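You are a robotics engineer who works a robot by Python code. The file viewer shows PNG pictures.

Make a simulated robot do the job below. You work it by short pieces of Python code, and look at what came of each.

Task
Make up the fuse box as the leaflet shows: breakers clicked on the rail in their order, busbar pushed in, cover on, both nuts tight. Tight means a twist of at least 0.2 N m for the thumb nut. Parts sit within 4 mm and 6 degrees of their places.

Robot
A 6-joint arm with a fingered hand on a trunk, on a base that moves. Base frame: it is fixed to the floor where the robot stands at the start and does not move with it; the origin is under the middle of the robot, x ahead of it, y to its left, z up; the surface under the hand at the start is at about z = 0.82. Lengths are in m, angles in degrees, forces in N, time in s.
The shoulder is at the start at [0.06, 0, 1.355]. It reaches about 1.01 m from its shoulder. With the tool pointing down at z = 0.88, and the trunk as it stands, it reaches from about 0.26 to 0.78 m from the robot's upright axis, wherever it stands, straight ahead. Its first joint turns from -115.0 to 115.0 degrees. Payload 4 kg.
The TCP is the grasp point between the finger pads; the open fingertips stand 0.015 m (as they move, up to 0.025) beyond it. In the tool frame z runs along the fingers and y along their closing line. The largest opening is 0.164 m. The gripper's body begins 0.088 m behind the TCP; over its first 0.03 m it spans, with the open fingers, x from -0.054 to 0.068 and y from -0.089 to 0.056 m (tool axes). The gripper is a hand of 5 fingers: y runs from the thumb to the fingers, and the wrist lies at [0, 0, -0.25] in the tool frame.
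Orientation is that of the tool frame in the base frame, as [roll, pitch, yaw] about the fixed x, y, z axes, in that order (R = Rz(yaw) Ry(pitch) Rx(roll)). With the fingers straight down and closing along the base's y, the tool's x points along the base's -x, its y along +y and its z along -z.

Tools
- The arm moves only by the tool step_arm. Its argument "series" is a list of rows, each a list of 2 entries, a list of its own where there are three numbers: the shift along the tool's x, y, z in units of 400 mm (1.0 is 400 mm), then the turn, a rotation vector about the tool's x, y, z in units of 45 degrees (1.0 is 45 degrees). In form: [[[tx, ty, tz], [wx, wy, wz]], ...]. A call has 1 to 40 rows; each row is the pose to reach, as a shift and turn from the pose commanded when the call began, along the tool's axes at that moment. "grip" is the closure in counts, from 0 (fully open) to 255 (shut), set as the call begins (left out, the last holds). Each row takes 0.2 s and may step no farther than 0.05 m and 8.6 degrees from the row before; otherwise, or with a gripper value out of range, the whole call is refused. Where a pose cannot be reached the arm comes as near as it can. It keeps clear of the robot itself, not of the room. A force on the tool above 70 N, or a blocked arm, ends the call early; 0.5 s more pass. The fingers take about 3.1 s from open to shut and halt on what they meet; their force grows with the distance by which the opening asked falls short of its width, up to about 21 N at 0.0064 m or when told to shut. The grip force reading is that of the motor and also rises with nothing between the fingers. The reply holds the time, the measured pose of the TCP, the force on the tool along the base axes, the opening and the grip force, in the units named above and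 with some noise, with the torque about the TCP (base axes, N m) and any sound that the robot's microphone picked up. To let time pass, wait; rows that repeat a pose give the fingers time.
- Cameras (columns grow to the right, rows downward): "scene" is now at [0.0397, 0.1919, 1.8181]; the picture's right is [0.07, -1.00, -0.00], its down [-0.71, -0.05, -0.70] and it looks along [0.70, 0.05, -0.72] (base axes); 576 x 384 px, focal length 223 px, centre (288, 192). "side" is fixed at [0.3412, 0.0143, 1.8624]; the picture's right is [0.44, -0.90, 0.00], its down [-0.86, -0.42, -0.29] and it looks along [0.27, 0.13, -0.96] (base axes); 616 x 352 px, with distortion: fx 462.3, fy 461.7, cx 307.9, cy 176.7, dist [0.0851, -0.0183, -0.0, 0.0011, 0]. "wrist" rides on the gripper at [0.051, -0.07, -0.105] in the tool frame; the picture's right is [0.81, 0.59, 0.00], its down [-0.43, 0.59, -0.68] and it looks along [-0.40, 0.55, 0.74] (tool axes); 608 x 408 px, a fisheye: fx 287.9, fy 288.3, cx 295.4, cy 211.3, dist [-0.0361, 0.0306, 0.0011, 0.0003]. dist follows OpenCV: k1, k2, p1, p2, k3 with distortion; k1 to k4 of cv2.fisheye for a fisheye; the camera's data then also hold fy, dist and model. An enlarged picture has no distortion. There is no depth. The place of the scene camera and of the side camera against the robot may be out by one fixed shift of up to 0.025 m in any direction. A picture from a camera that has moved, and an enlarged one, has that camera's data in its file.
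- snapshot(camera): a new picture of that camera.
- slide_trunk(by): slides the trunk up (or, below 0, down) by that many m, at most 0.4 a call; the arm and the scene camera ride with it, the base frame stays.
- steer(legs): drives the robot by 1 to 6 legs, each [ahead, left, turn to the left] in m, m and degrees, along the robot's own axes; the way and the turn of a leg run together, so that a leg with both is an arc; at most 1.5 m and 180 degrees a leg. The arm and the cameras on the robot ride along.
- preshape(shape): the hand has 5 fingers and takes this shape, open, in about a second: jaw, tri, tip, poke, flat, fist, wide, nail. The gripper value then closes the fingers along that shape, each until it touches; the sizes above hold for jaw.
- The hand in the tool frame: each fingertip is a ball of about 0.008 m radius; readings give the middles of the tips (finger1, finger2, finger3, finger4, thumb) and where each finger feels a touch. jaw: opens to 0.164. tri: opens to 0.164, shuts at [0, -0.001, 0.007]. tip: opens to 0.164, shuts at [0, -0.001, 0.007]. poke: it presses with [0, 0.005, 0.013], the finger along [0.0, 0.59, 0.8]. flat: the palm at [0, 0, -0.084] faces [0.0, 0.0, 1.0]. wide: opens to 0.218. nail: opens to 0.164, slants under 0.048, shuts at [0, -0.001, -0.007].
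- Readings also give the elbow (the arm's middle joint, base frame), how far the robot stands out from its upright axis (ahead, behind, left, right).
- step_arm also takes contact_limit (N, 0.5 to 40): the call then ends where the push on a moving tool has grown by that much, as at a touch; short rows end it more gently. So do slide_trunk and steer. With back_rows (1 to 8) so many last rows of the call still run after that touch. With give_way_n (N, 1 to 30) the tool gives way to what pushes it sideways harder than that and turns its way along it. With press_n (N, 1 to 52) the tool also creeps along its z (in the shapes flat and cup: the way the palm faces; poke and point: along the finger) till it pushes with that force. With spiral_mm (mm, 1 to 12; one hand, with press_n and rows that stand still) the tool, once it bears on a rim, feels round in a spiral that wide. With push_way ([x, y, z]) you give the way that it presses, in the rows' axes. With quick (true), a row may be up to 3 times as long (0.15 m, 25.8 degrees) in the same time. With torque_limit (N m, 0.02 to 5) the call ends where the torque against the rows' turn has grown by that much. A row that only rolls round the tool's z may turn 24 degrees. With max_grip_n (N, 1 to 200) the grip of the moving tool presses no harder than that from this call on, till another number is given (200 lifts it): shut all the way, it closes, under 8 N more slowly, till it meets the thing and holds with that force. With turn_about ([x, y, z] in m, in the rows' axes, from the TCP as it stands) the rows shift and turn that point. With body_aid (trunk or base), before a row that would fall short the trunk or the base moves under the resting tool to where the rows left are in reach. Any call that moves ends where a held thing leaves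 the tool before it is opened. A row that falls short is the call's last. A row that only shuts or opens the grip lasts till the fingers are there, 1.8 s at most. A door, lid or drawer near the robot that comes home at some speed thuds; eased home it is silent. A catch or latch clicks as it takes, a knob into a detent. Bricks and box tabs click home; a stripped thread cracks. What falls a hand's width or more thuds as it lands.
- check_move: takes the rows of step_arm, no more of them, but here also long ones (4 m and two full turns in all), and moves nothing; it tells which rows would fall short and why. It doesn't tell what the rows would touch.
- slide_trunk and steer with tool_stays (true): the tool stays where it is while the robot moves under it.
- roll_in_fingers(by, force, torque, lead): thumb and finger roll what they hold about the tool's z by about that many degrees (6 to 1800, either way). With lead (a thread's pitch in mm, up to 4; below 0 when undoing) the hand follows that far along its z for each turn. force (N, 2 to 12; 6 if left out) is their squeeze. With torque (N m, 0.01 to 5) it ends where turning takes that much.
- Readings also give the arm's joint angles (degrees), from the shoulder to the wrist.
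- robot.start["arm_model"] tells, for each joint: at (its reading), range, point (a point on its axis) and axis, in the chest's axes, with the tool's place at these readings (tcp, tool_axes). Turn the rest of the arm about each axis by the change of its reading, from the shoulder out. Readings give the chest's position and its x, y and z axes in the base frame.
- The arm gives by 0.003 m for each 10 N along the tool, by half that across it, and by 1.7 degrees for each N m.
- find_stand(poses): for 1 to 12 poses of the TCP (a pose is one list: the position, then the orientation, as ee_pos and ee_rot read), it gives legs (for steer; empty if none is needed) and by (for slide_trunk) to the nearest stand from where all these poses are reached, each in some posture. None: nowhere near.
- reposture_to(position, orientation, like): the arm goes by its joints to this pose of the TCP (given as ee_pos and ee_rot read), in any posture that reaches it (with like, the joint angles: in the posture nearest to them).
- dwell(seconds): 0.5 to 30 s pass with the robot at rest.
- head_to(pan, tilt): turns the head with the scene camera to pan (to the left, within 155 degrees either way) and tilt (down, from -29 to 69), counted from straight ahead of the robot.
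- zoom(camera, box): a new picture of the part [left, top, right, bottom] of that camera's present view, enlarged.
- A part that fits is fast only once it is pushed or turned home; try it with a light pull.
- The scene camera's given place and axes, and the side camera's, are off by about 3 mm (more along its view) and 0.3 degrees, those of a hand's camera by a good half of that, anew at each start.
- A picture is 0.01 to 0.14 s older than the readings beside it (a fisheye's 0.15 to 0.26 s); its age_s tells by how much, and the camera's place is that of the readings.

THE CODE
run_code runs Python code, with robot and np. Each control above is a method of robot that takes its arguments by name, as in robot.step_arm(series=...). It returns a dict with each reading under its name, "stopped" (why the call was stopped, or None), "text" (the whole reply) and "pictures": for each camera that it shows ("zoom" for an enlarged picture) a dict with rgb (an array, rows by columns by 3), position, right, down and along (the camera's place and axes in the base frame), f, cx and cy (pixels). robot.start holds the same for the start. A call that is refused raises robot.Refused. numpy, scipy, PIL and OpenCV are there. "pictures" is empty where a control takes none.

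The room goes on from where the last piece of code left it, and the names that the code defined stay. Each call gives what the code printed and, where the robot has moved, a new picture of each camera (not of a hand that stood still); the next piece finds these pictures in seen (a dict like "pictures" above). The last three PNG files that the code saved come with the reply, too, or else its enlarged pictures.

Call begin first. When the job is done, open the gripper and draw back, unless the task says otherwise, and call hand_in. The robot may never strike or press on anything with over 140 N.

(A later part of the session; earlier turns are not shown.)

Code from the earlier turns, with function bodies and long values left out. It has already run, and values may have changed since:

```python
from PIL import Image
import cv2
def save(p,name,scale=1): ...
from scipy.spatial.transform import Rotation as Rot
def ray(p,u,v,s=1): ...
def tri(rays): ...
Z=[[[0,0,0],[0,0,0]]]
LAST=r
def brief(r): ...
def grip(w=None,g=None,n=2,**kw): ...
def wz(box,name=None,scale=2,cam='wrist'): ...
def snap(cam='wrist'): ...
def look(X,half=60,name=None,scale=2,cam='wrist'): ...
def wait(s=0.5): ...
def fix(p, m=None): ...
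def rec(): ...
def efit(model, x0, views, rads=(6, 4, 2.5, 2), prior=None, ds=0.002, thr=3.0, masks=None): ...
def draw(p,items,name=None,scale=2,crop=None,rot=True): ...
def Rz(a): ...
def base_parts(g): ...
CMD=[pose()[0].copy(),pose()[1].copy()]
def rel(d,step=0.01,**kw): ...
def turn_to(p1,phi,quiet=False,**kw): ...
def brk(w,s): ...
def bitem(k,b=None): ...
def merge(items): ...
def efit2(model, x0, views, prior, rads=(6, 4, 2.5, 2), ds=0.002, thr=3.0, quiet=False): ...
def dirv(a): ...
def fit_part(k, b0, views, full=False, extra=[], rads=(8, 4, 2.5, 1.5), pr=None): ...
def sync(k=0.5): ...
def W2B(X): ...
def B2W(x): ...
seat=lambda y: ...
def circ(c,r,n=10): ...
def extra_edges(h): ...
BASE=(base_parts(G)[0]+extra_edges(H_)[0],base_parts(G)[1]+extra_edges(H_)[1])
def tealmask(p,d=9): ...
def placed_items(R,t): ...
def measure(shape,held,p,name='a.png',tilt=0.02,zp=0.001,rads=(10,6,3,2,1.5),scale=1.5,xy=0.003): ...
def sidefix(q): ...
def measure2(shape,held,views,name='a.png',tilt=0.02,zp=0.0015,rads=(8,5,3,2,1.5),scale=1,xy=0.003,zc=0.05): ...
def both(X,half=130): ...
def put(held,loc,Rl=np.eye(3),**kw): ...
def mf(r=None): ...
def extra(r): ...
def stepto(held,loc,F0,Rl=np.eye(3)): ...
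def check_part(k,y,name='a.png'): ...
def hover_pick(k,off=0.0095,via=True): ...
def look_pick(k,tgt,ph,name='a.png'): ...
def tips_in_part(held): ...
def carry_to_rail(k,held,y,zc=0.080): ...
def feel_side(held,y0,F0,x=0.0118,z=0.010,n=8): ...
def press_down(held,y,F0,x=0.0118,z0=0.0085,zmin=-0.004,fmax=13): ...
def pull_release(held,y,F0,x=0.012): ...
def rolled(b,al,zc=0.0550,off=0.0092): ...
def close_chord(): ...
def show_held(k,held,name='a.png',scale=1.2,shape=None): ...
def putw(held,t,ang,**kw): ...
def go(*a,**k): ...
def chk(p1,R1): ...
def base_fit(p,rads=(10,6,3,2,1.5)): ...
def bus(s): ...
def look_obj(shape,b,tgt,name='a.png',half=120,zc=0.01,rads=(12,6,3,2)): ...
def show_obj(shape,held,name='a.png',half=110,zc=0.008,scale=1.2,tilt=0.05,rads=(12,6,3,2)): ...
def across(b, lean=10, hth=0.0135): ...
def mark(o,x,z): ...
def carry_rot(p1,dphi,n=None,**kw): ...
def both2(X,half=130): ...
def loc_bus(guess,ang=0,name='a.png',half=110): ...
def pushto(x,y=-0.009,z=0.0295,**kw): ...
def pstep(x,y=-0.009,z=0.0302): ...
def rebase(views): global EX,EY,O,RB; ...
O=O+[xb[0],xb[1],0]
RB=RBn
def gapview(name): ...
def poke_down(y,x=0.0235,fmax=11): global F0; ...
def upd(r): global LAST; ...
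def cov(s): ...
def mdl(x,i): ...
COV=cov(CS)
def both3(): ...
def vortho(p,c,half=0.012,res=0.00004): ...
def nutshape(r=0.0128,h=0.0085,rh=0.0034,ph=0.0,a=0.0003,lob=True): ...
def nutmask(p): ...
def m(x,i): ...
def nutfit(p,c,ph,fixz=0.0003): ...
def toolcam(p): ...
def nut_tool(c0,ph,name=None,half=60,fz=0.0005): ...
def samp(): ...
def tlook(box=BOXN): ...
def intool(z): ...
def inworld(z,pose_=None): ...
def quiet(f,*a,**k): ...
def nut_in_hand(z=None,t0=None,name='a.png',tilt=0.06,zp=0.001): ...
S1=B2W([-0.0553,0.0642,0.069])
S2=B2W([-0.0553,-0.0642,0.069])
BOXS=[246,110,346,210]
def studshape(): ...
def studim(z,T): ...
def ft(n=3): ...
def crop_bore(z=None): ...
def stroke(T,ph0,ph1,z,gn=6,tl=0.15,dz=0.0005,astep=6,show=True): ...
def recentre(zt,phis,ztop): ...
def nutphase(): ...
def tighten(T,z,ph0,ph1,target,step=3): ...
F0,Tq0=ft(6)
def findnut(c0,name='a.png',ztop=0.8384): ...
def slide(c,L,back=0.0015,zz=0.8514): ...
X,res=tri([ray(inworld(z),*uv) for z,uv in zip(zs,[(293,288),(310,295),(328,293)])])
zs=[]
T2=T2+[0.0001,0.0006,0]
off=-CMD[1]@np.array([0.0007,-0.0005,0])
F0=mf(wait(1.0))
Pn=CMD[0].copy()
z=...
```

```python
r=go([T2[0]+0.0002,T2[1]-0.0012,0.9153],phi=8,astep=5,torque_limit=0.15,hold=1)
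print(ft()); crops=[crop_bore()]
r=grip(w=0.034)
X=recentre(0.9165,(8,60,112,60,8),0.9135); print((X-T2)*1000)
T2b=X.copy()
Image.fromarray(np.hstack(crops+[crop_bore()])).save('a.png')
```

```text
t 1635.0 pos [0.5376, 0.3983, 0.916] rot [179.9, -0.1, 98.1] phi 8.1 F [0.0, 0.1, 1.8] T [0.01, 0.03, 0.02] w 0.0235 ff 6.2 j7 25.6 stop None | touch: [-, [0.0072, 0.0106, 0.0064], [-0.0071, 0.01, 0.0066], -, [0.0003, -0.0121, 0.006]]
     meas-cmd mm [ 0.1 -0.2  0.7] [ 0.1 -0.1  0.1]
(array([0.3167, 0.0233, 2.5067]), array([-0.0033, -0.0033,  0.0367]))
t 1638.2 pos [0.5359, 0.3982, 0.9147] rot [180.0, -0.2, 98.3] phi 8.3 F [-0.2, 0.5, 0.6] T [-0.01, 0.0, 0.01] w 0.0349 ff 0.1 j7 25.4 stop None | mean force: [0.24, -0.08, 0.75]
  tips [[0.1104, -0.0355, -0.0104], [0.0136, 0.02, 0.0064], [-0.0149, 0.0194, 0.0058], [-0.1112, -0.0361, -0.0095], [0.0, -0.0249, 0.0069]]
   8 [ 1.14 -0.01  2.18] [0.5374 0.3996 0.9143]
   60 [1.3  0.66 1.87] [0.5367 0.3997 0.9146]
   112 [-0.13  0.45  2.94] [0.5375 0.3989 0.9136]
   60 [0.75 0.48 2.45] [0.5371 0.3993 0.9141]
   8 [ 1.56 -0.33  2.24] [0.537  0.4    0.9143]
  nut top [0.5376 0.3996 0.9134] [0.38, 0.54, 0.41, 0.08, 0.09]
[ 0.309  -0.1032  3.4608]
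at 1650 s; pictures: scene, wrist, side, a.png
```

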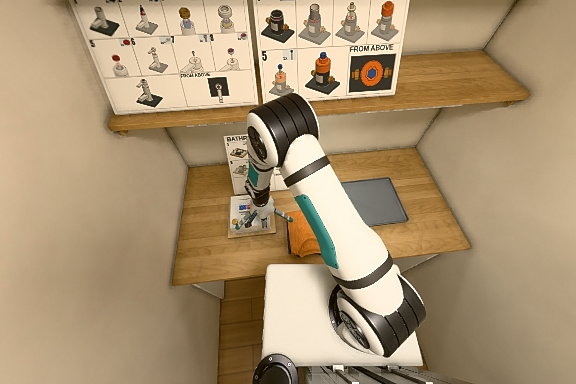

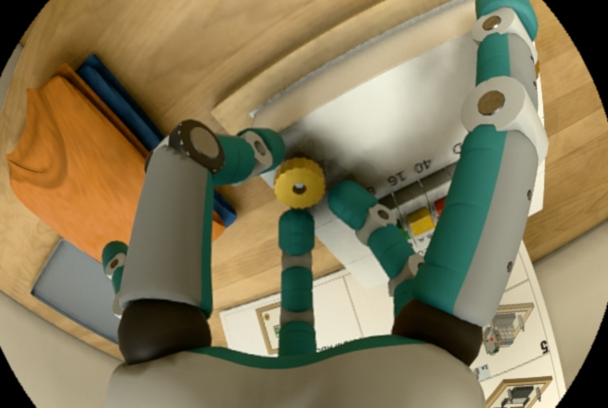

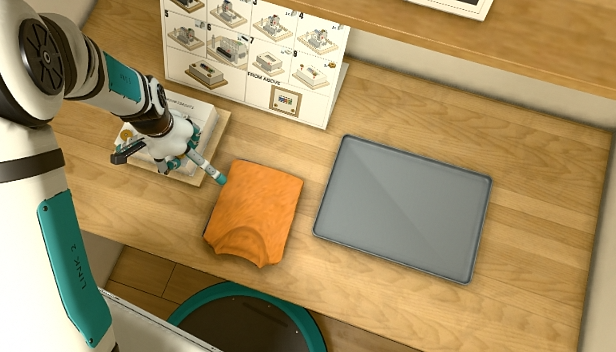

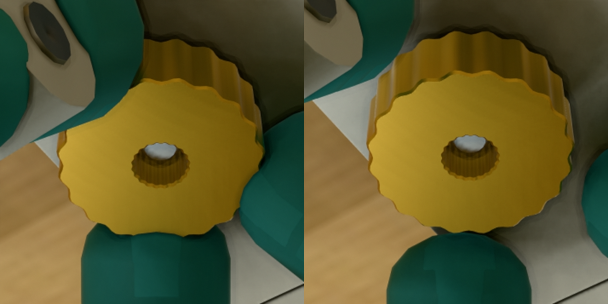

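```python
T2=np.array([0.5374,0.3993,0.9099]); crops=[]; ns=0
for i in range(7):
    st,F,Tq=stroke(T2,112,8,max(0.9136,0.9163-0.00027*ns),dz=0.0004,astep=5); ns+=1
    if st or np.abs(F).max()>5 or Tq[2]>0.08: break
Image.fromarray(np.hstack(crops[::2])).save('a.png')
```

```text
phi 8.4 Fgrip [ 0.3 -0.3  0.3] F [ 0.5  0.3 -0. ] T [-0.01 -0.03  0.03] z 0.916 w 0.0205 ff 5.6 touch [False, True, True, False, True] stop None
phi 8.3 Fgrip [ 0.1 -0.2  0.2] F [ 0.7  0.2 -0.2] T [0.015 0.015 0.02 ] z 0.9148 w 0.0201 ff 6.3 touch [False, True, True, False, True] stop None
phi 8.6 Fgrip [-0.   0.   0.3] F [ 0.3  0.4 -0. ] T [ 0.005 -0.005  0.   ] z 0.9148 w 0.02 ff 5.8 touch [False, True, True, False, True] stop None
phi 8.2 Fgrip [ 0.3 -0.4  0. ] F [-0.6  0.5  0.2] T [0.005 0.    0.03 ] z 0.9144 w 0.0204 ff 6.3 touch [False, True, True, False, True] stop None
phi 8.3 Fgrip [ 0.2 -0.7  0.4] F [ 0.2 -0.4  0.3] T [-0.005  0.     0.02 ] z 0.9141 w 0.02 ff 5.9 touch [False, True, True, False, True] stop None
phi 8.5 Fgrip [-0.   0.4  0.2] F [0.1 0.  0.2] T [-0.005 -0.005  0.005] z 0.9145 w 0.02 ff 5.9 touch [False, True, True, False, True] stop None
phi 8.3 Fgrip [ 0.2 -0.4  0.2] F [ 0.5  0.4 -0.1] T [0.01  0.    0.015] z 0.9137 w 0.019 ff 5.6 touch [False, True, True, False, True] stop None
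at 1737 s; pictures: scene, wrist, side, a.png
```

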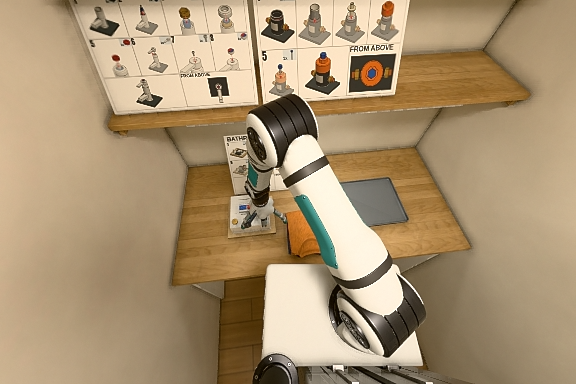

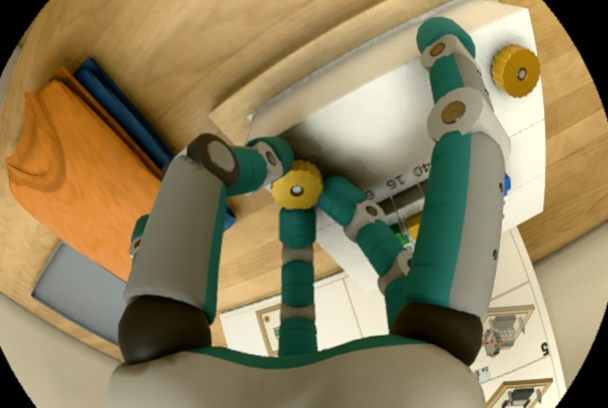

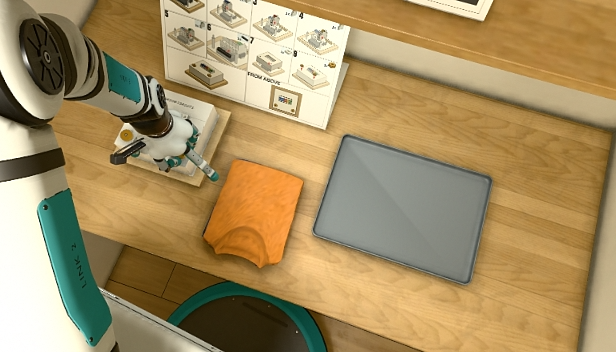

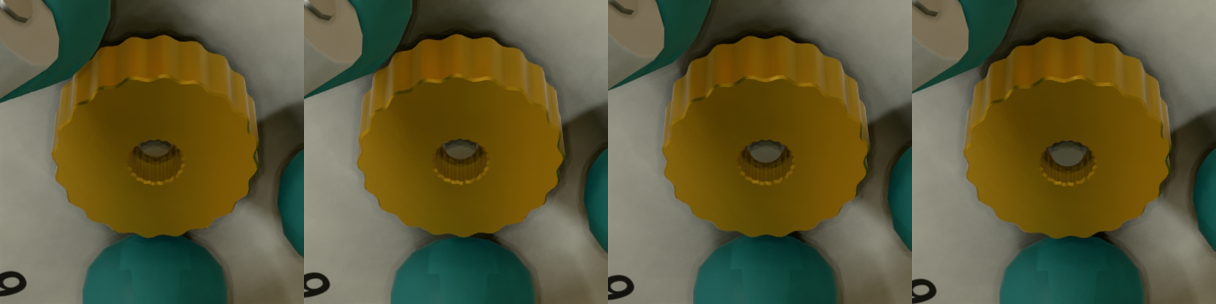

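```python
for i in range(8):
    st,F,Tq=stroke(T2,112,8,max(0.9134,0.9163-0.00027*ns),dz=0.0003,astep=5); ns+=1
    if st or np.abs(F).max()>5 or Tq[2]>0.06: break
print(ns)
Image.fromarray(np.hstack(crops[-5:])).save('a.png')
```

```text
phi 8.3 Fgrip [-0.1  0.2  0.4] F [0.4 0.4 0.1] T [0.01  0.005 0.015] z 0.9133 w 0.0195 ff 6.4 touch [False, True, True, False, True] stop None
phi 8.4 Fgrip [ 0.3 -0.4  0.2] F [ 0.5 -0.6  0.4] T [-0.045 -0.01   0.03 ] z 0.9134 w 0.0216 ff 6.2 touch [False, True, True, False, True] stop None
phi 8.2 Fgrip [ 0.1 -0.2  0.4] F [-0.3 -0.2  0.7] T [ 0.005 -0.04  -0.005] z 0.9129 w 0.02 ff 6.6 touch [False, True, True, False, True] stop None
phi 8.3 Fgrip [-0.2  0.5  0.4] F [ 0.3 -0.4 -0. ] T [-0.005  0.035  0.02 ] z 0.9125 w 0.0227 ff 6.1 touch [False, True, True, False, True] stop None
phi 8.3 Fgrip [-0.2  0.3  0.3] F [ 0.6 -0.4  0.2] T [-0.025  0.     0.025] z 0.9138 w 0.0193 ff 5.8 touch [False, True, True, False, True] stop None
phi 8.1 Fgrip [-0.2  0.4  0.2] F [ 0.4 -0.3  0.6] T [ 0.035 -0.005  0.03 ] z 0.9125 w 0.0224 ff 6.1 touch [False, True, True, False, True] stop None
phi 8.5 Fgrip [-0.2  0.3  0. ] F [0.4 0.7 0.1] T [-0.01   0.01   0.115] z 0.9121 w 0.0225 ff 6.1 touch [False, True, True, False, True] stop None
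14
at 1826 s; pictures: scene, wrist, side, a.png
```

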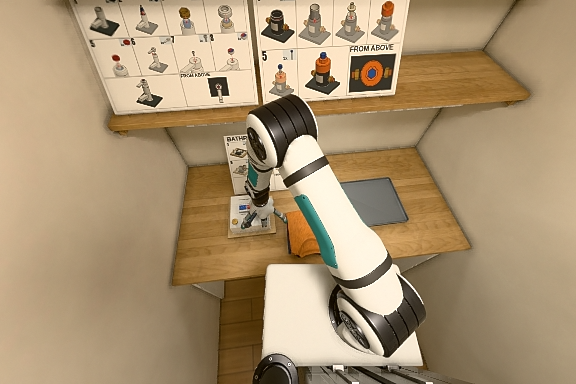

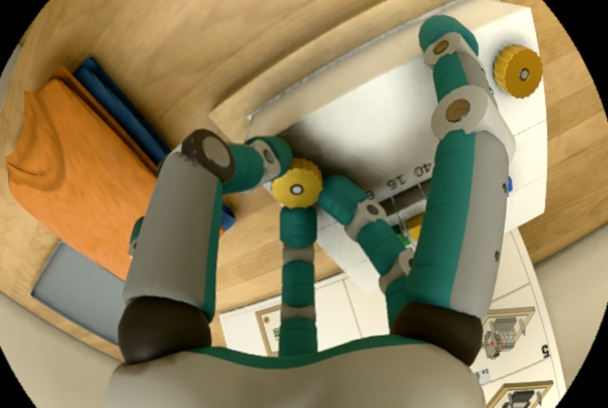

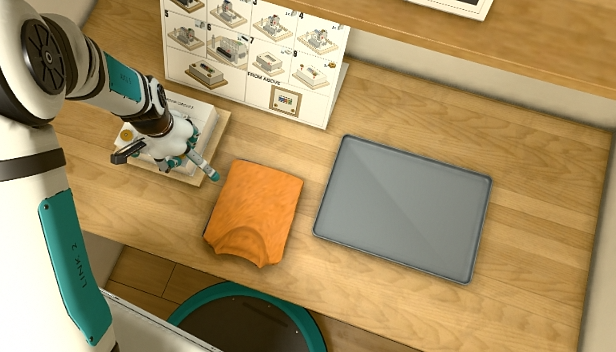

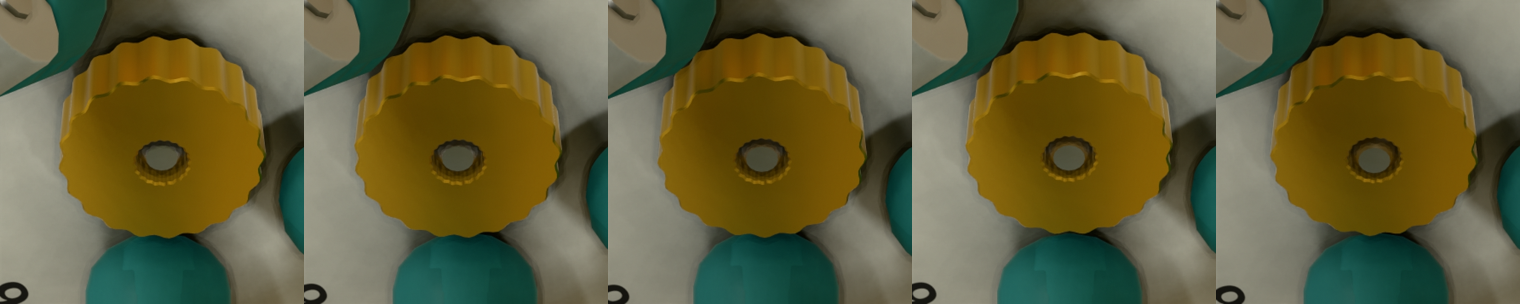

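```python
def tighten2(T,z,ph0,ph1,target,step=3):
    ph=ph0; best=0
    while ph-step>=ph1:
        ph-=step; r=go([T[0],T[1],z],phi=ph,quiet=True,hold=1); F,Tq=ft(4); a,t=nutphase(); tz=Tq[2]-Tq0[2]
        print('phi',ph,'Tz %.3f'%tz,'F',(F-F0).round(1),'nut phase %.1f'%a,(t*1000).round(1),'w',LAST['gripper_width'],'ff',LAST['finger_force'],[x is not None for x in LAST.get('touch',[])].count(True))
        if tz>=target or np.abs(F-F0).max()>5.5 or (best>0.2 and tz<best-0.07): break
        best=max(best,tz)
    return ph
def release():
    for n in (10,6,3): upd(robot.step_arm(series=Z*3,grip=255,max_grip_n=n))
    quiet(grip,w=0.035); wait()
quiet(grip,w=0.034); zt=0.9131
r=go([T2[0],T2[1],zt],phi=112,astep=8,quiet=True,hold=1)
F0,Tq0=ft(6); print('zero',F0,Tq0,nutphase())
r=grip(g=255,n=8,max_grip_n=16)
ph=tighten2(T2,zt,112,10,0.29)
save(wz([100,70,240,195],cam='side'),'s.png',1.5)
```

```text
zero [-0.0117 -0.0733  0.025 ] [-0.0033  0.005   0.    ] (np.float64(12.174489298890279), array([ 0.0004, -0.0006,  0.0017]))
t 1836.2 pos [0.535, 0.3986, 0.9121] rot [-179.7, -0.1, -157.9] phi 112.1 F [-0.7, -1.4, -0.7] T [-0.04, 0.0, 0.04] w 0.0223 ff 14.2 j7 -77.1 stop None | mean force: [0.04, -0.22, 0.12] | touch: [-, [0.0073, 0.0103, 0.0061], [-0.0083, 0.0099, 0.0062], -, [0.0001, -0.0129, 0.0056]]
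  tips [[0.0894, -0.0285, 0.004], [0.0113, 0.0144, 0.006], [-0.0107, 0.0146, 0.0063], [-0.0898, -0.0291, 0.0043], [-0.0004, -0.018, 0.0057]]
phi 109 Tz 0.022 F [-0.3 -0.5 -0.2] nut phase 11.9 [ 0.1 -0.4  1.6] w 0.0223 ff 16.4 3
phi 106 Tz 0.022 F [-0.7  0.7  0.1] nut phase 11.6 [ 0.  -0.5  1.8] w 0.0222 ff 15.6 3
phi 103 Tz 0.035 F [-0.3 -0.2 -0. ] nut phase 11.7 [-0.1 -0.5  2. ] w 0.022 ff 11.7 3
phi 100 Tz 0.058 F [-0.6  0.4 -1.1] nut phase 11.7 [-0.  -0.3  2.1] w 0.0217 ff 16.5 3
phi 97 Tz 0.072 F [-0.5  0.5 -0.1] nut phase 11.1 [-0.2 -0.2  2.2] w 0.0217 ff 15.9 3
phi 94 Tz 0.128 F [-1.4  0.5 -0.1] nut phase 10.4 [-0.1 -0.2  2.4] w 0.0214 ff 16.4 3
phi 91 Tz 0.110 F [-0.6  0.   0. ] nut phase 7.7 [-0.3 -0.2  2.5] w 0.0216 ff 16.2 3
phi 88 Tz 0.133 F [-0.7  0.4 -0.2] nut phase 5.6 [-0.2 -0.1  2.6] w 0.0215 ff 16.0 3
phi 85 Tz 0.133 F [-1.4  0.4 -0.1] nut phase 3.9 [-0.1 -0.1  2.6] w 0.0216 ff 16.0 3
phi 82 Tz 0.143 F [-2.5  0.1  0. ] nut phase 1.6 [ 0.1 -0.1  2.6] w 0.0217 ff 15.8 3
phi 79 Tz 0.140 F [-0.3  0.2 -0.2] nut phase 17.2 [-0.2 -0.   2.7] w 0.0217 ff 15.8 3
phi 76 Tz 0.145 F [-2.6  0.6  0. ] nut phase 15.2 [0.2 0.  2.7] w 0.0214 ff 16.3 3
phi 73 Tz 0.152 F [-2.6  0.4 -0. ] nut phase 13.2 [ 0.3 -0.   2.8] w 0.0214 ff 15.8 3
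phi 70 Tz 0.155 F [-0.7  0.4 -0.1] nut phase 10.0 [ 0.  -0.1  2.8] w 0.0215 ff 16.0 3
phi 67 Tz 0.185 F [-0.4  0.3  0. ] nut phase 8.5 [ 0.  -0.2  2.8] w 0.0215 ff 15.5 3
phi 64 Tz 0.182 F [-0.7  0.7 -0. ] nut phase 6.0 [ 0.1 -0.2  2.8] w 0.0219 ff 16.2 3
phi 61 Tz 0.200 F [-0.2 -0.  -0. ] nut phase 4.3 [-0.2 -0.1  2.9] w 0.0219 ff 15.9 3
phi 58 Tz 0.188 F [-1.3  0.4 -0.1] nut phase 1.7 [-0.2 -0.   3. ] w 0.0219 ff 15.9 3
phi 55 Tz 0.222 F [-0.8  0.7  0.1] nut phase 16.7 [-0.1 -0.2  2.7] w 0.022 ff 15.4 3
phi 52 Tz 0.200 F [-2.7  1.1 -0.2] nut phase 14.3 [ 0.3 -0.7  2.5] w 0.0221 ff 16.5 3
phi 49 Tz 0.215 F [-1.4  2.9 -0.3] nut phase 12.1 [ 0.2 -0.5  2.6] w 0.0224 ff 15.9 3
phi 46 Tz 0.235 F [-0.4  0.8  0.3] nut phase 9.7 [-0.  -0.5  2.5] w 0.0224 ff 15.6 3
phi 43 Tz 0.232 F [-2.3  3.2  0.3] nut phase 7.5 [ 0.3 -0.5  2.6] w 0.0221 ff 16.6 3
phi 40 Tz 0.242 F [-1.1  3.   0.1] nut phase 5.2 [ 0.1 -0.2  2.9] w 0.0217 ff 15.9 3
phi 37 Tz 0.268 F [-1.   1.7 -0.1] nut phase 3.0 [ 0.2 -0.5  2.8] w 0.0224 ff 15.7 3
phi 34 Tz 0.278 F [-2.4  1.   0. ] nut phase 0.3 [ 0.3 -0.8  2.6] w 0.022 ff 16.0 3
phi 31 Tz 0.273 F [-0.3  0.9 -0.1] nut phase 16.1 [ 0.  -0.6  2.6] w 0.022 ff 16.4 3
phi 28 Tz 0.298 F [-0.9  3.4 -0.2] nut phase 14.4 [ 0.3 -0.6  2.6] w 0.022 ff 16.4 3
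at 1916 s; pictures: scene, wrist, side, s.png
```

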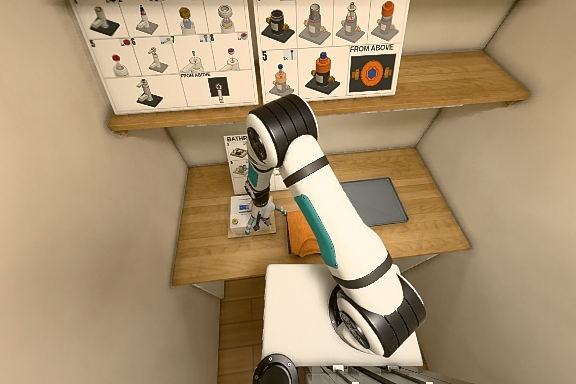

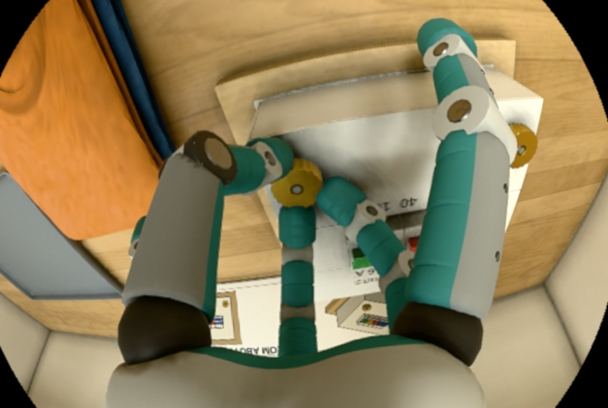

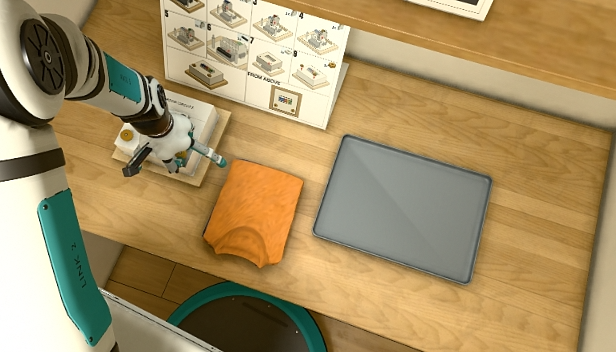

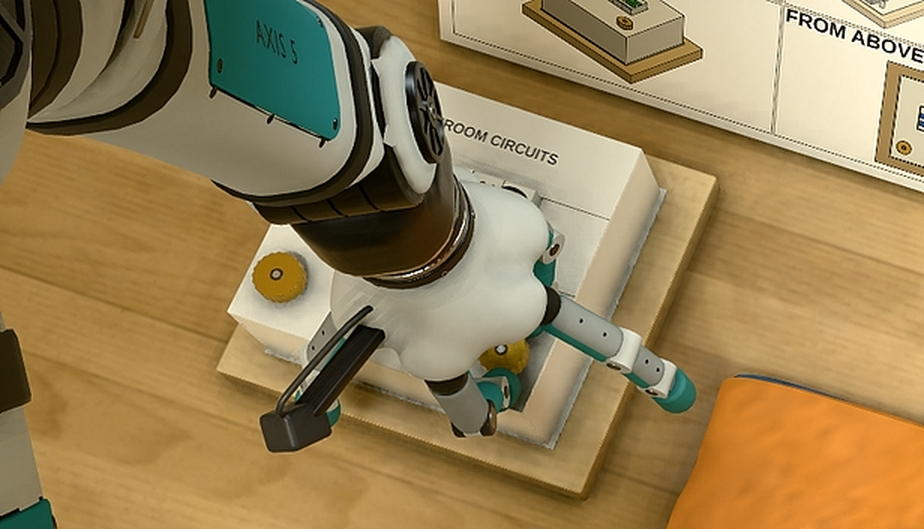

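```python
F,Tq=ft(6); print('held',Tq-Tq0)
release(); print(nutphase(),ft(2))
r=rel([0,0,0.05],step=0.008,quiet=True)
dT=T2-np.array([0.5352,0.3983,0.9099])
r=go([S1[0]+dT[0],S1[1]+dT[1],0.963],phi=6,quiet=True,step=0.02)
r=go([S1[0]+dT[0],S1[1]+dT[1],0.93],quiet=True,step=0.008,hold=1)
c=findnut(S1+dT,None,0.9098)
r=go([c[0],c[1],0.9150],step=0.005,quiet=True,contact_limit=3); print(r['stopped'])
X=recentre(0.9150,(6,-46,-98,-46,6),0.9098); print(nutphase())
```

```text
held [0.03   0.0117 0.2733]
(np.float64(15.565476042563603), array([ 0.0011, -0.0004,  0.0023])) (array([-0.005, -0.05 , -0.045]), array([ 0.015,  0.005, -0.02 ]))
  efit n 384 inl 305 med 0.38
  nut top in tool mm [-0.03  1.51 20.08] tilt [ 0. -0.] phase 15.3
  nut [0.5233 0.5269 0.9099]
None
   6 [-0.36 -0.3   4.82] [0.523  0.5265 0.9102]
   -46 [ 0.03 -0.23  3.99] [0.5231 0.527  0.911 ]
   -98 [ 0.51 -0.2   4.56] [0.5238 0.527  0.9104]
   -46 [ 0.54 -0.12  4.5 ] [0.5236 0.5273 0.9105]
   6 [ 0.42 -0.36  3.95] [0.5229 0.5272 0.911 ]
  nut top [0.5234 0.5266 0.9099] [0.31, 0.38, 0.09, 0.3, 0.31]
(np.float64(8.707469740732932), array([ 0.0004, -0.0004,  0.0039]))
at 1943 s; pictures: scene, wrist, side, 2530_zoom.png, 2534_zoom.png, 2536_zoom.png
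```

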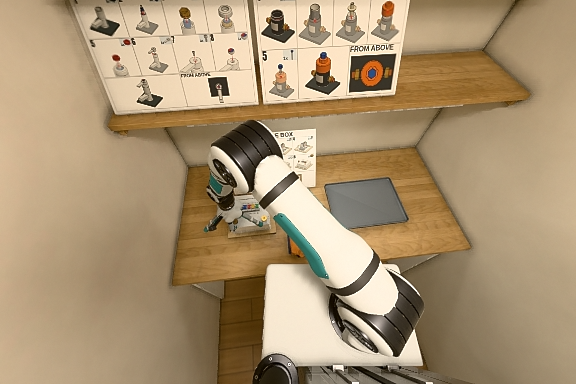

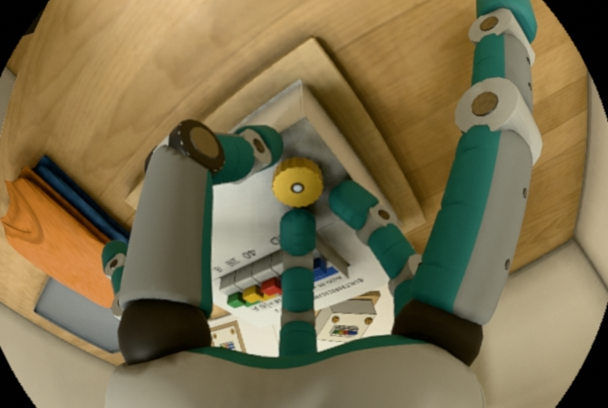

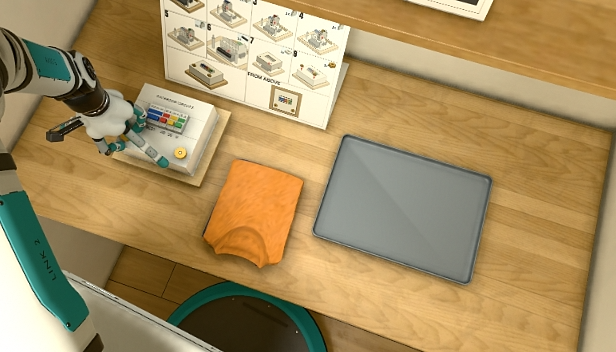

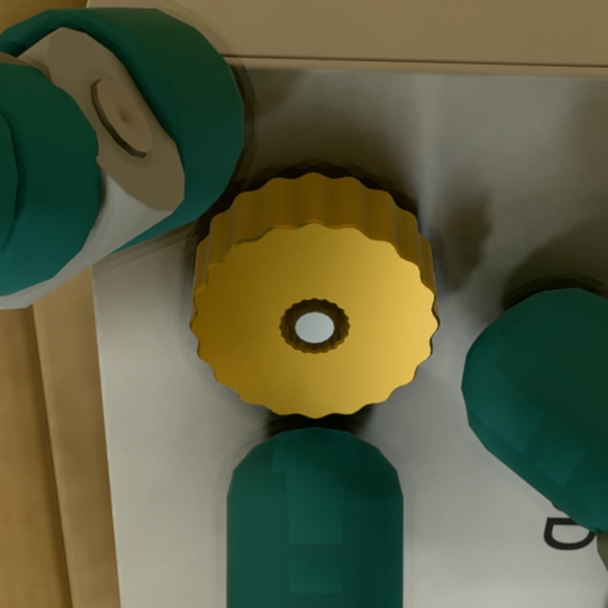

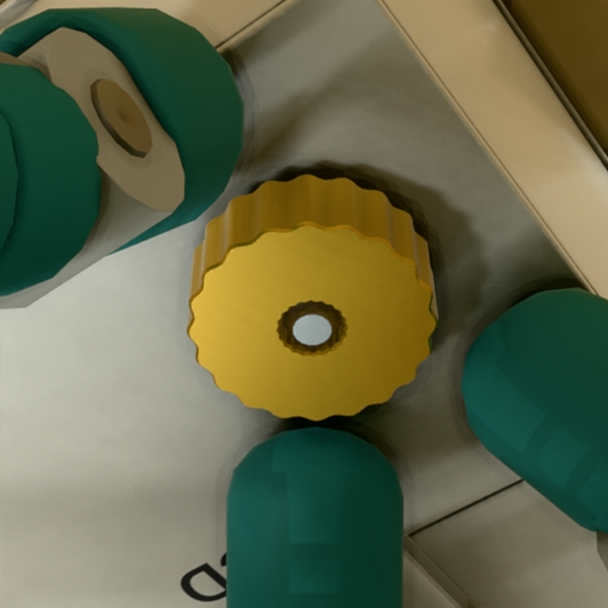

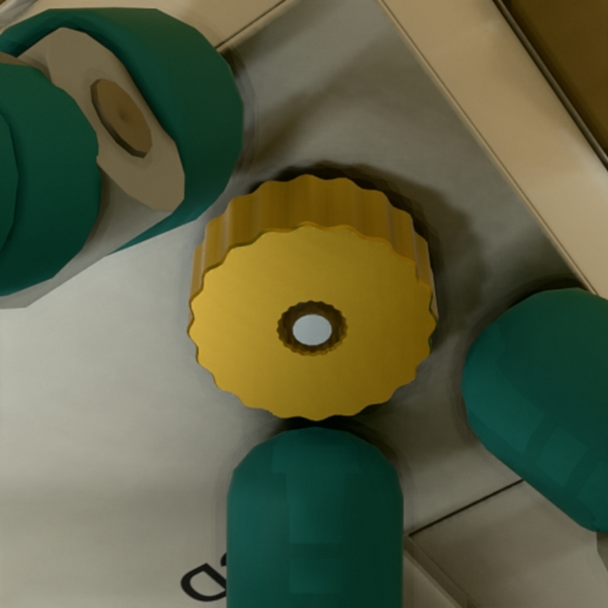

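```python
T1=np.array([X[0]-0.0002,X[1]+0.0002,X[2]]); zt=X[2]+0.0031
r=go([T1[0],T1[1],zt],hold=2,quiet=True)
F0,Tq0=ft(6); print('zero',F0,Tq0,nutphase())
r=grip(g=255,n=8,max_grip_n=16)
ph=tighten2(T1,zt,6,-50,0.25)
release(); print(nutphase(),ft(2))
r=rel([0,0,0.055],step=0.008,quiet=True)
save(wz([100,70,240,195],cam='side'),'s.png',1.5)
```

```text
zero [-0.0267  0.2367 -0.0767] [-0.0033 -0.01   -0.0033] (np.float64(8.826894415639458), array([-0.0001, -0.0005,  0.0022]))
t 1949.1 pos [0.5222, 0.5263, 0.9126] rot [-179.9, -0.1, 96.4] phi 6.4 F [-1.5, -1.6, 0.9] T [0.01, 0.07, 0.05] w 0.02 ff 16.3 j7 40.3 stop None | mean force: [-0.36, -0.44, 0.2] | touch: [-, [0.0071, 0.0117, 0.0063], [-0.0079, 0.0099, 0.0057], -, [0.0011, -0.0131, 0.0067]]
  tips [[0.0921, -0.0298, 0.0038], [0.011, 0.0141, 0.0059], [-0.0101, 0.0148, 0.0063], [-0.091, -0.0302, 0.0048], [-0.0007, -0.0173, 0.0075]]
phi 3 Tz 0.098 F [-2.7  0.4 -0.1] nut phase 8.3 [-0.3  0.   2.3] w 0.0205 ff 16.1 3
phi 0 Tz 0.118 F [-3.   2.1  0.2] nut phase 8.5 [-1.1 -0.   2.4] w 0.0206 ff 16.1 3
phi -3 Tz 0.111 F [-1.1  3.7  0. ] nut phase 8.5 [-1.5 -0.3  2.7] w 0.02 ff 16.1 3
phi -6 Tz 0.033 F [-0.   1.8  0.1] nut phase 8.9 [-0.6 -0.4  2.9] w 0.0198 ff 16.3 3
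phi -9 Tz -0.059 F [-0.4 -1.9  0. ] nut phase 9.3 [0.1 0.1 3.1] w 0.019 ff 16.0 3
phi -12 Tz -0.054 F [-3.3 -1.2  0.1] nut phase 9.2 [0.6 0.1 3. ] w 0.0195 ff 16.3 3
phi -15 Tz 0.018 F [-3.  -2.8  0.1] nut phase 9.3 [0.5 0.2 2.8] w 0.0205 ff 16.1 3
phi -18 Tz 0.071 F [-2.8 -2.6  0.1] nut phase 8.7 [0.1 0.2 2.8] w 0.0206 ff 15.5 3
phi -21 Tz 0.128 F [-0.3 -1.3 -0.1] nut phase 8.4 [0.2 0.3 2.9] w 0.0206 ff 15.7 3
phi -24 Tz 0.188 F [ 0.3 -0.3 -0. ] nut phase 7.8 [-0.8  1.4  4.6] w 0.0206 ff 16.3 3
phi -27 Tz 0.228 F [ 0.3  0.5 -0.1] nut phase 7.8 [-0.   0.3  3. ] w 0.0205 ff 16.1 3
phi -30 Tz 0.283 F [0.6 0.2 0.2] nut phase 7.4 [-0.1  0.3  3.1] w 0.0205 ff 16.4 3
(np.float64(8.045933925597474), array([ 0.    , -0.0001,  0.002 ])) (array([-0.32 , -0.285,  0.015]), array([ 0.01, -0.03,  0.  ]))
at 1991 s; pictures: scene, wrist, side, s.png
```

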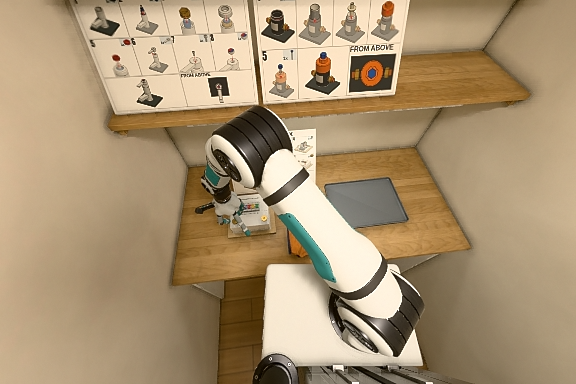

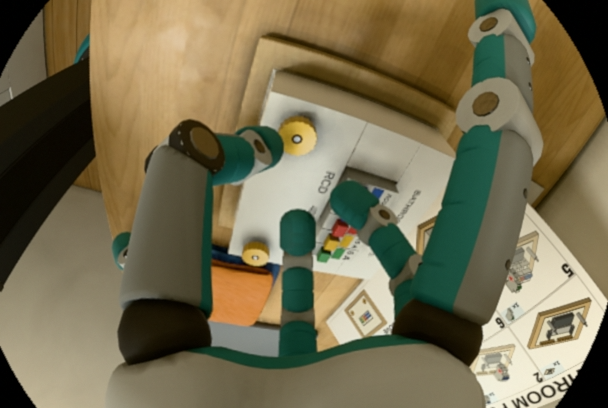

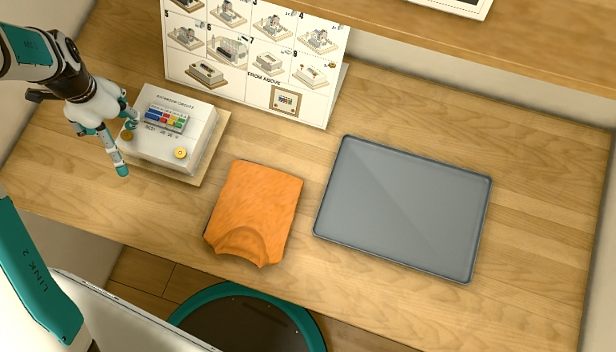

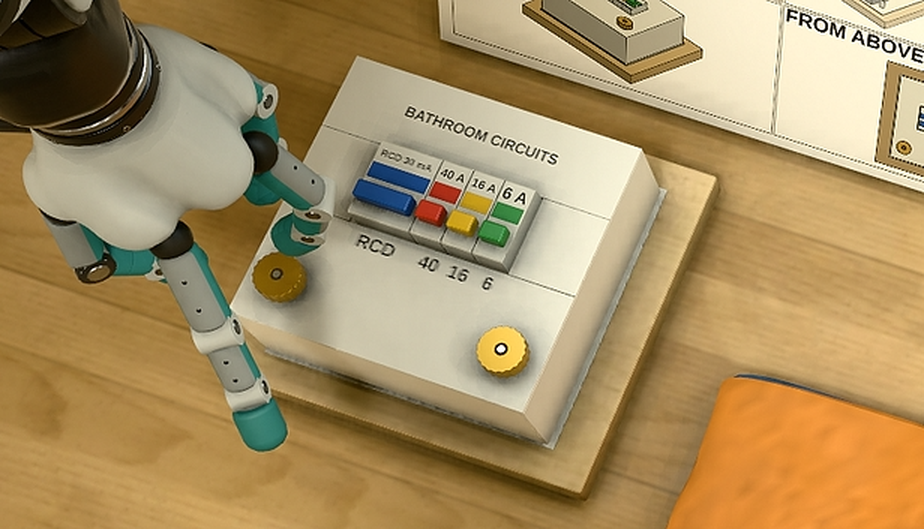

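```python
r=go(B2W([-0.05,0,0.135]),phi=25,quiet=True,step=0.02)
r=grip(g=0,n=4,max_grip_n=200); wait(); sync(0.5)
pw=fix(look(B2W([-0.015,0,0.06]),125,'w.png',1.8))
r=go([0.42,0.15,1.05],phi=10,quiet=True,step=0.03); wait()
ps=sidefix(wz([100,70,240,195],cam='side')); save(ps,'s.png',2)
for p in (pw,ps): p['mask']=tealmask(p,5)
def m(x,i):
    e=x[6+6*i:12+6*i]; Rb=Rot.from_rotvec(e[3:]).as_matrix()@RB; tb=O+e[:3]; Rh=Rot.from_rotvec(x[3:6]).as_matrix()
    return [(*COV,Rb@Rh,tb+Rb@x[:3]),(*BASE,Rb,tb)]+placed_items(Rb,tb)
pr=[0.003,0.003,0.0015,0.01,0.01,0.03]+[0.0015,0.0015,0.0007,0.002,0.002,0.003]+[0.001,0.001,0.0001,0.0002,0.0002,0.003]
x=efit2(m,np.zeros(18),[pw,ps],pr,rads=(8,5,3,2,1.5)); print('cover',(x[:3]*1000).round(1),np.degrees(x[3:6]).round(2),'base (side view)',(x[12:15]*1000).round(1),np.degrees(x[17]).round(2))
Image.fromarray(draw(pw,[(it,(255,0,0)) for it in m(x,0)[2:6]],scale=1.8)).save('a.png')
brief(LAST)
```

```text
t 1995.7 pos [0.5319, 0.4625, 0.9745] rot [179.9, -0.2, 115.1] phi 25.1 F [1.0, -0.3, -0.8] T [-0.01, -0.02, 0.02] w 0.1639 ff 0.0 j7 15.5 stop None | mean force: [0.03, 0.13, -0.01]
  tips [[0.1136, -0.0352, -0.0109], [0.0525, 0.0731, 0.0067], [-0.0528, 0.073, 0.0069], [-0.1058, -0.0335, -0.0054], [0.0003, -0.0907, 0.0069]]
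SHORT out of reach, approached as far as the arm can: row 11 (row 11: joint 3 at its end (1 is at the shoulder); short by 0.01 m and 1.0 degrees)
  efit n 1615 inl 1539 med 0.25
cover [ 0.5  1.2 -0.3] [-0.08 -0.14 -0.39] base (side view) [ 0. -0. -0.] -0.11
t 1999.4 pos [0.4341, 0.1833, 1.0407] rot [-179.8, -0.2, 101.9] phi 11.9 F [0.3, -0.4, 0.1] T [-0.02, -0.03, 0.03] w 0.1639 ff 0.1 j7 -2.5 stop None | mean force: [0.09, -0.39, 0.24]
at 1999 s; pictures: scene, wrist, side, w.png, s.png, a.png
```

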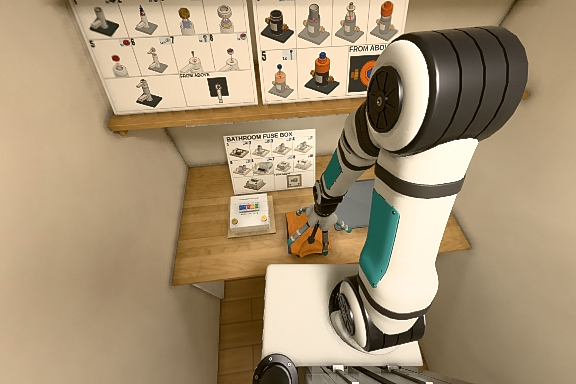

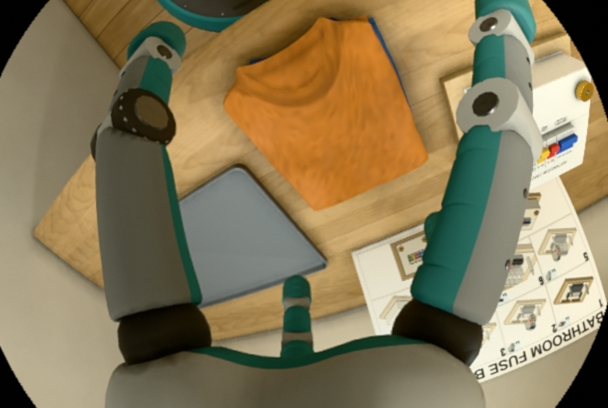

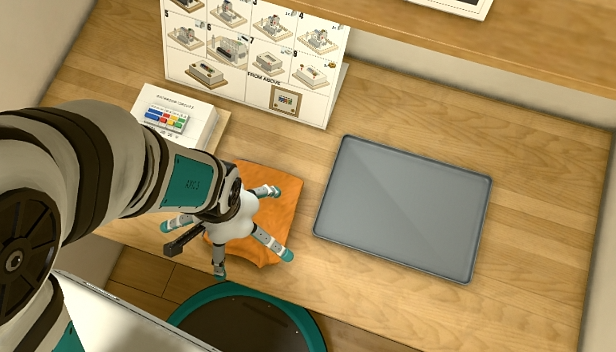

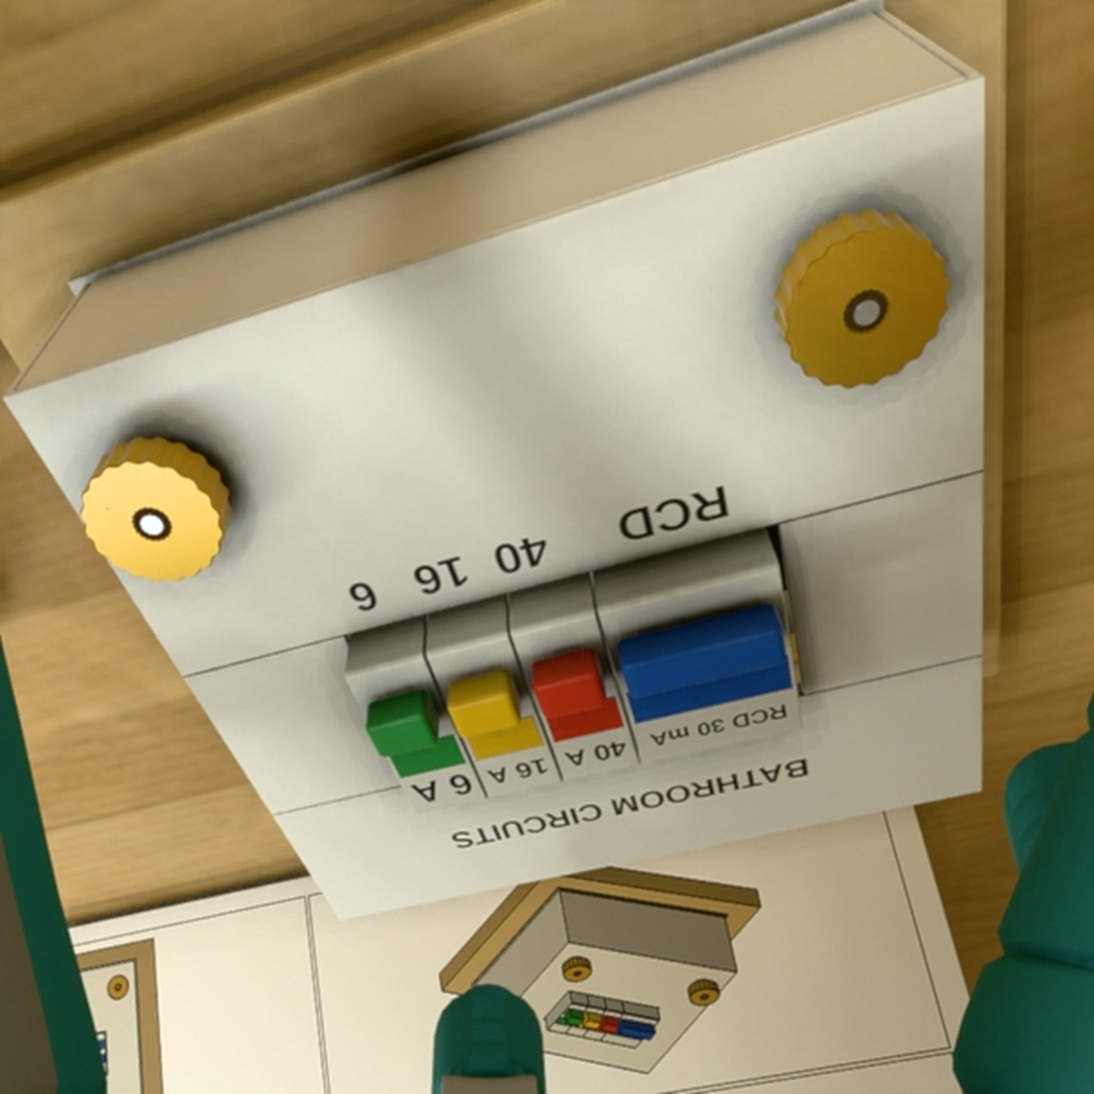

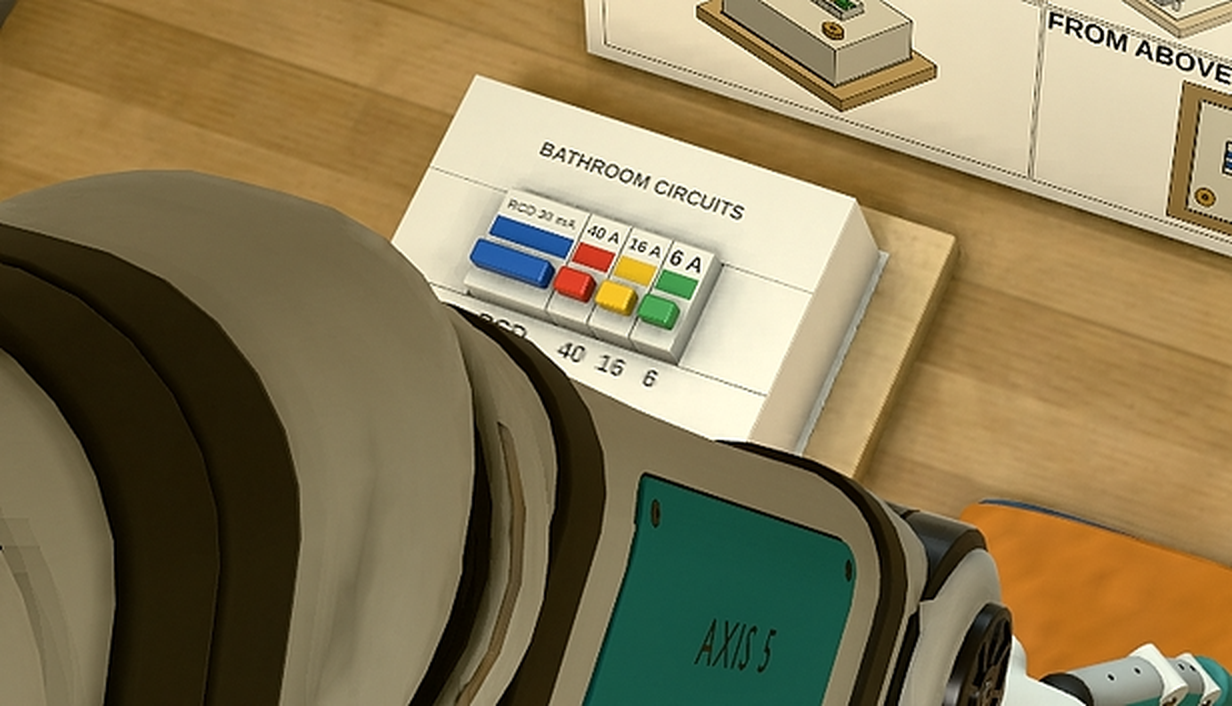

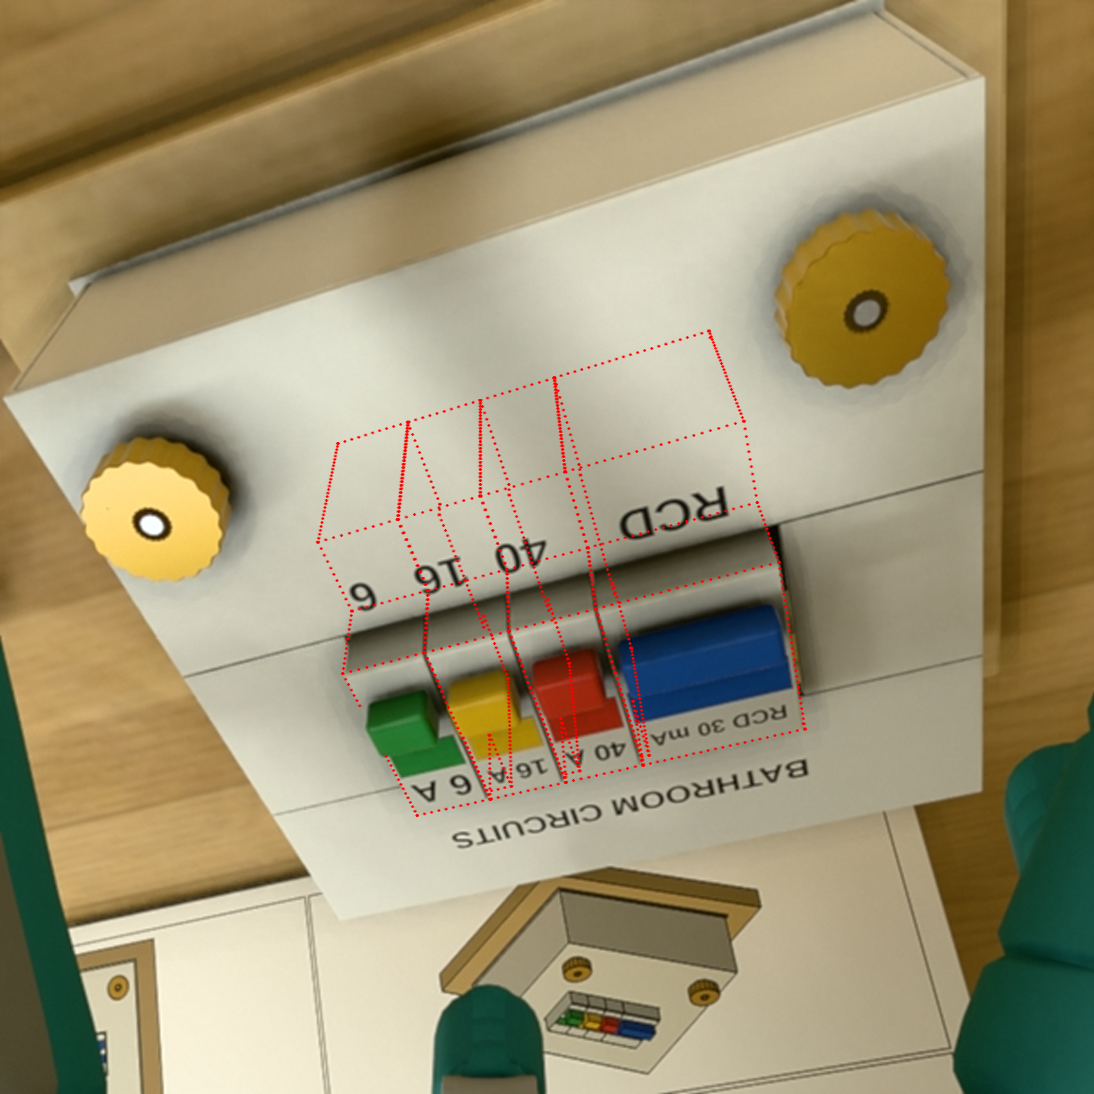

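```python
r=go([0.47,-0.12,1.02],phi=0,quiet=True,step=0.03); wait(); brief(LAST)
a=robot.start['pictures']['side']['rgb']; b=snap('side')['rgb']
Image.fromarray(cv2.resize(np.vstack([a,b]),None,fx=1.7,fy=1.7,interpolation=cv2.INTER_CUBIC)).save('a.png')
save(wz([100,70,240,195],cam='side'),'s.png',1.5)
```

```text
t 2003.2 pos [0.4705, -0.1192, 1.0225] rot [179.8, 0.4, 90.2] phi 0.2 F [0.9, 0.5, 0.0] T [0.01, 0.04, 0.01] w 0.1639 ff 0.0 j7 -37.9 stop None | mean force: [0.29, -0.12, -0.06]
at 2003 s; pictures: scene, wrist, side, a.png, s.png
```

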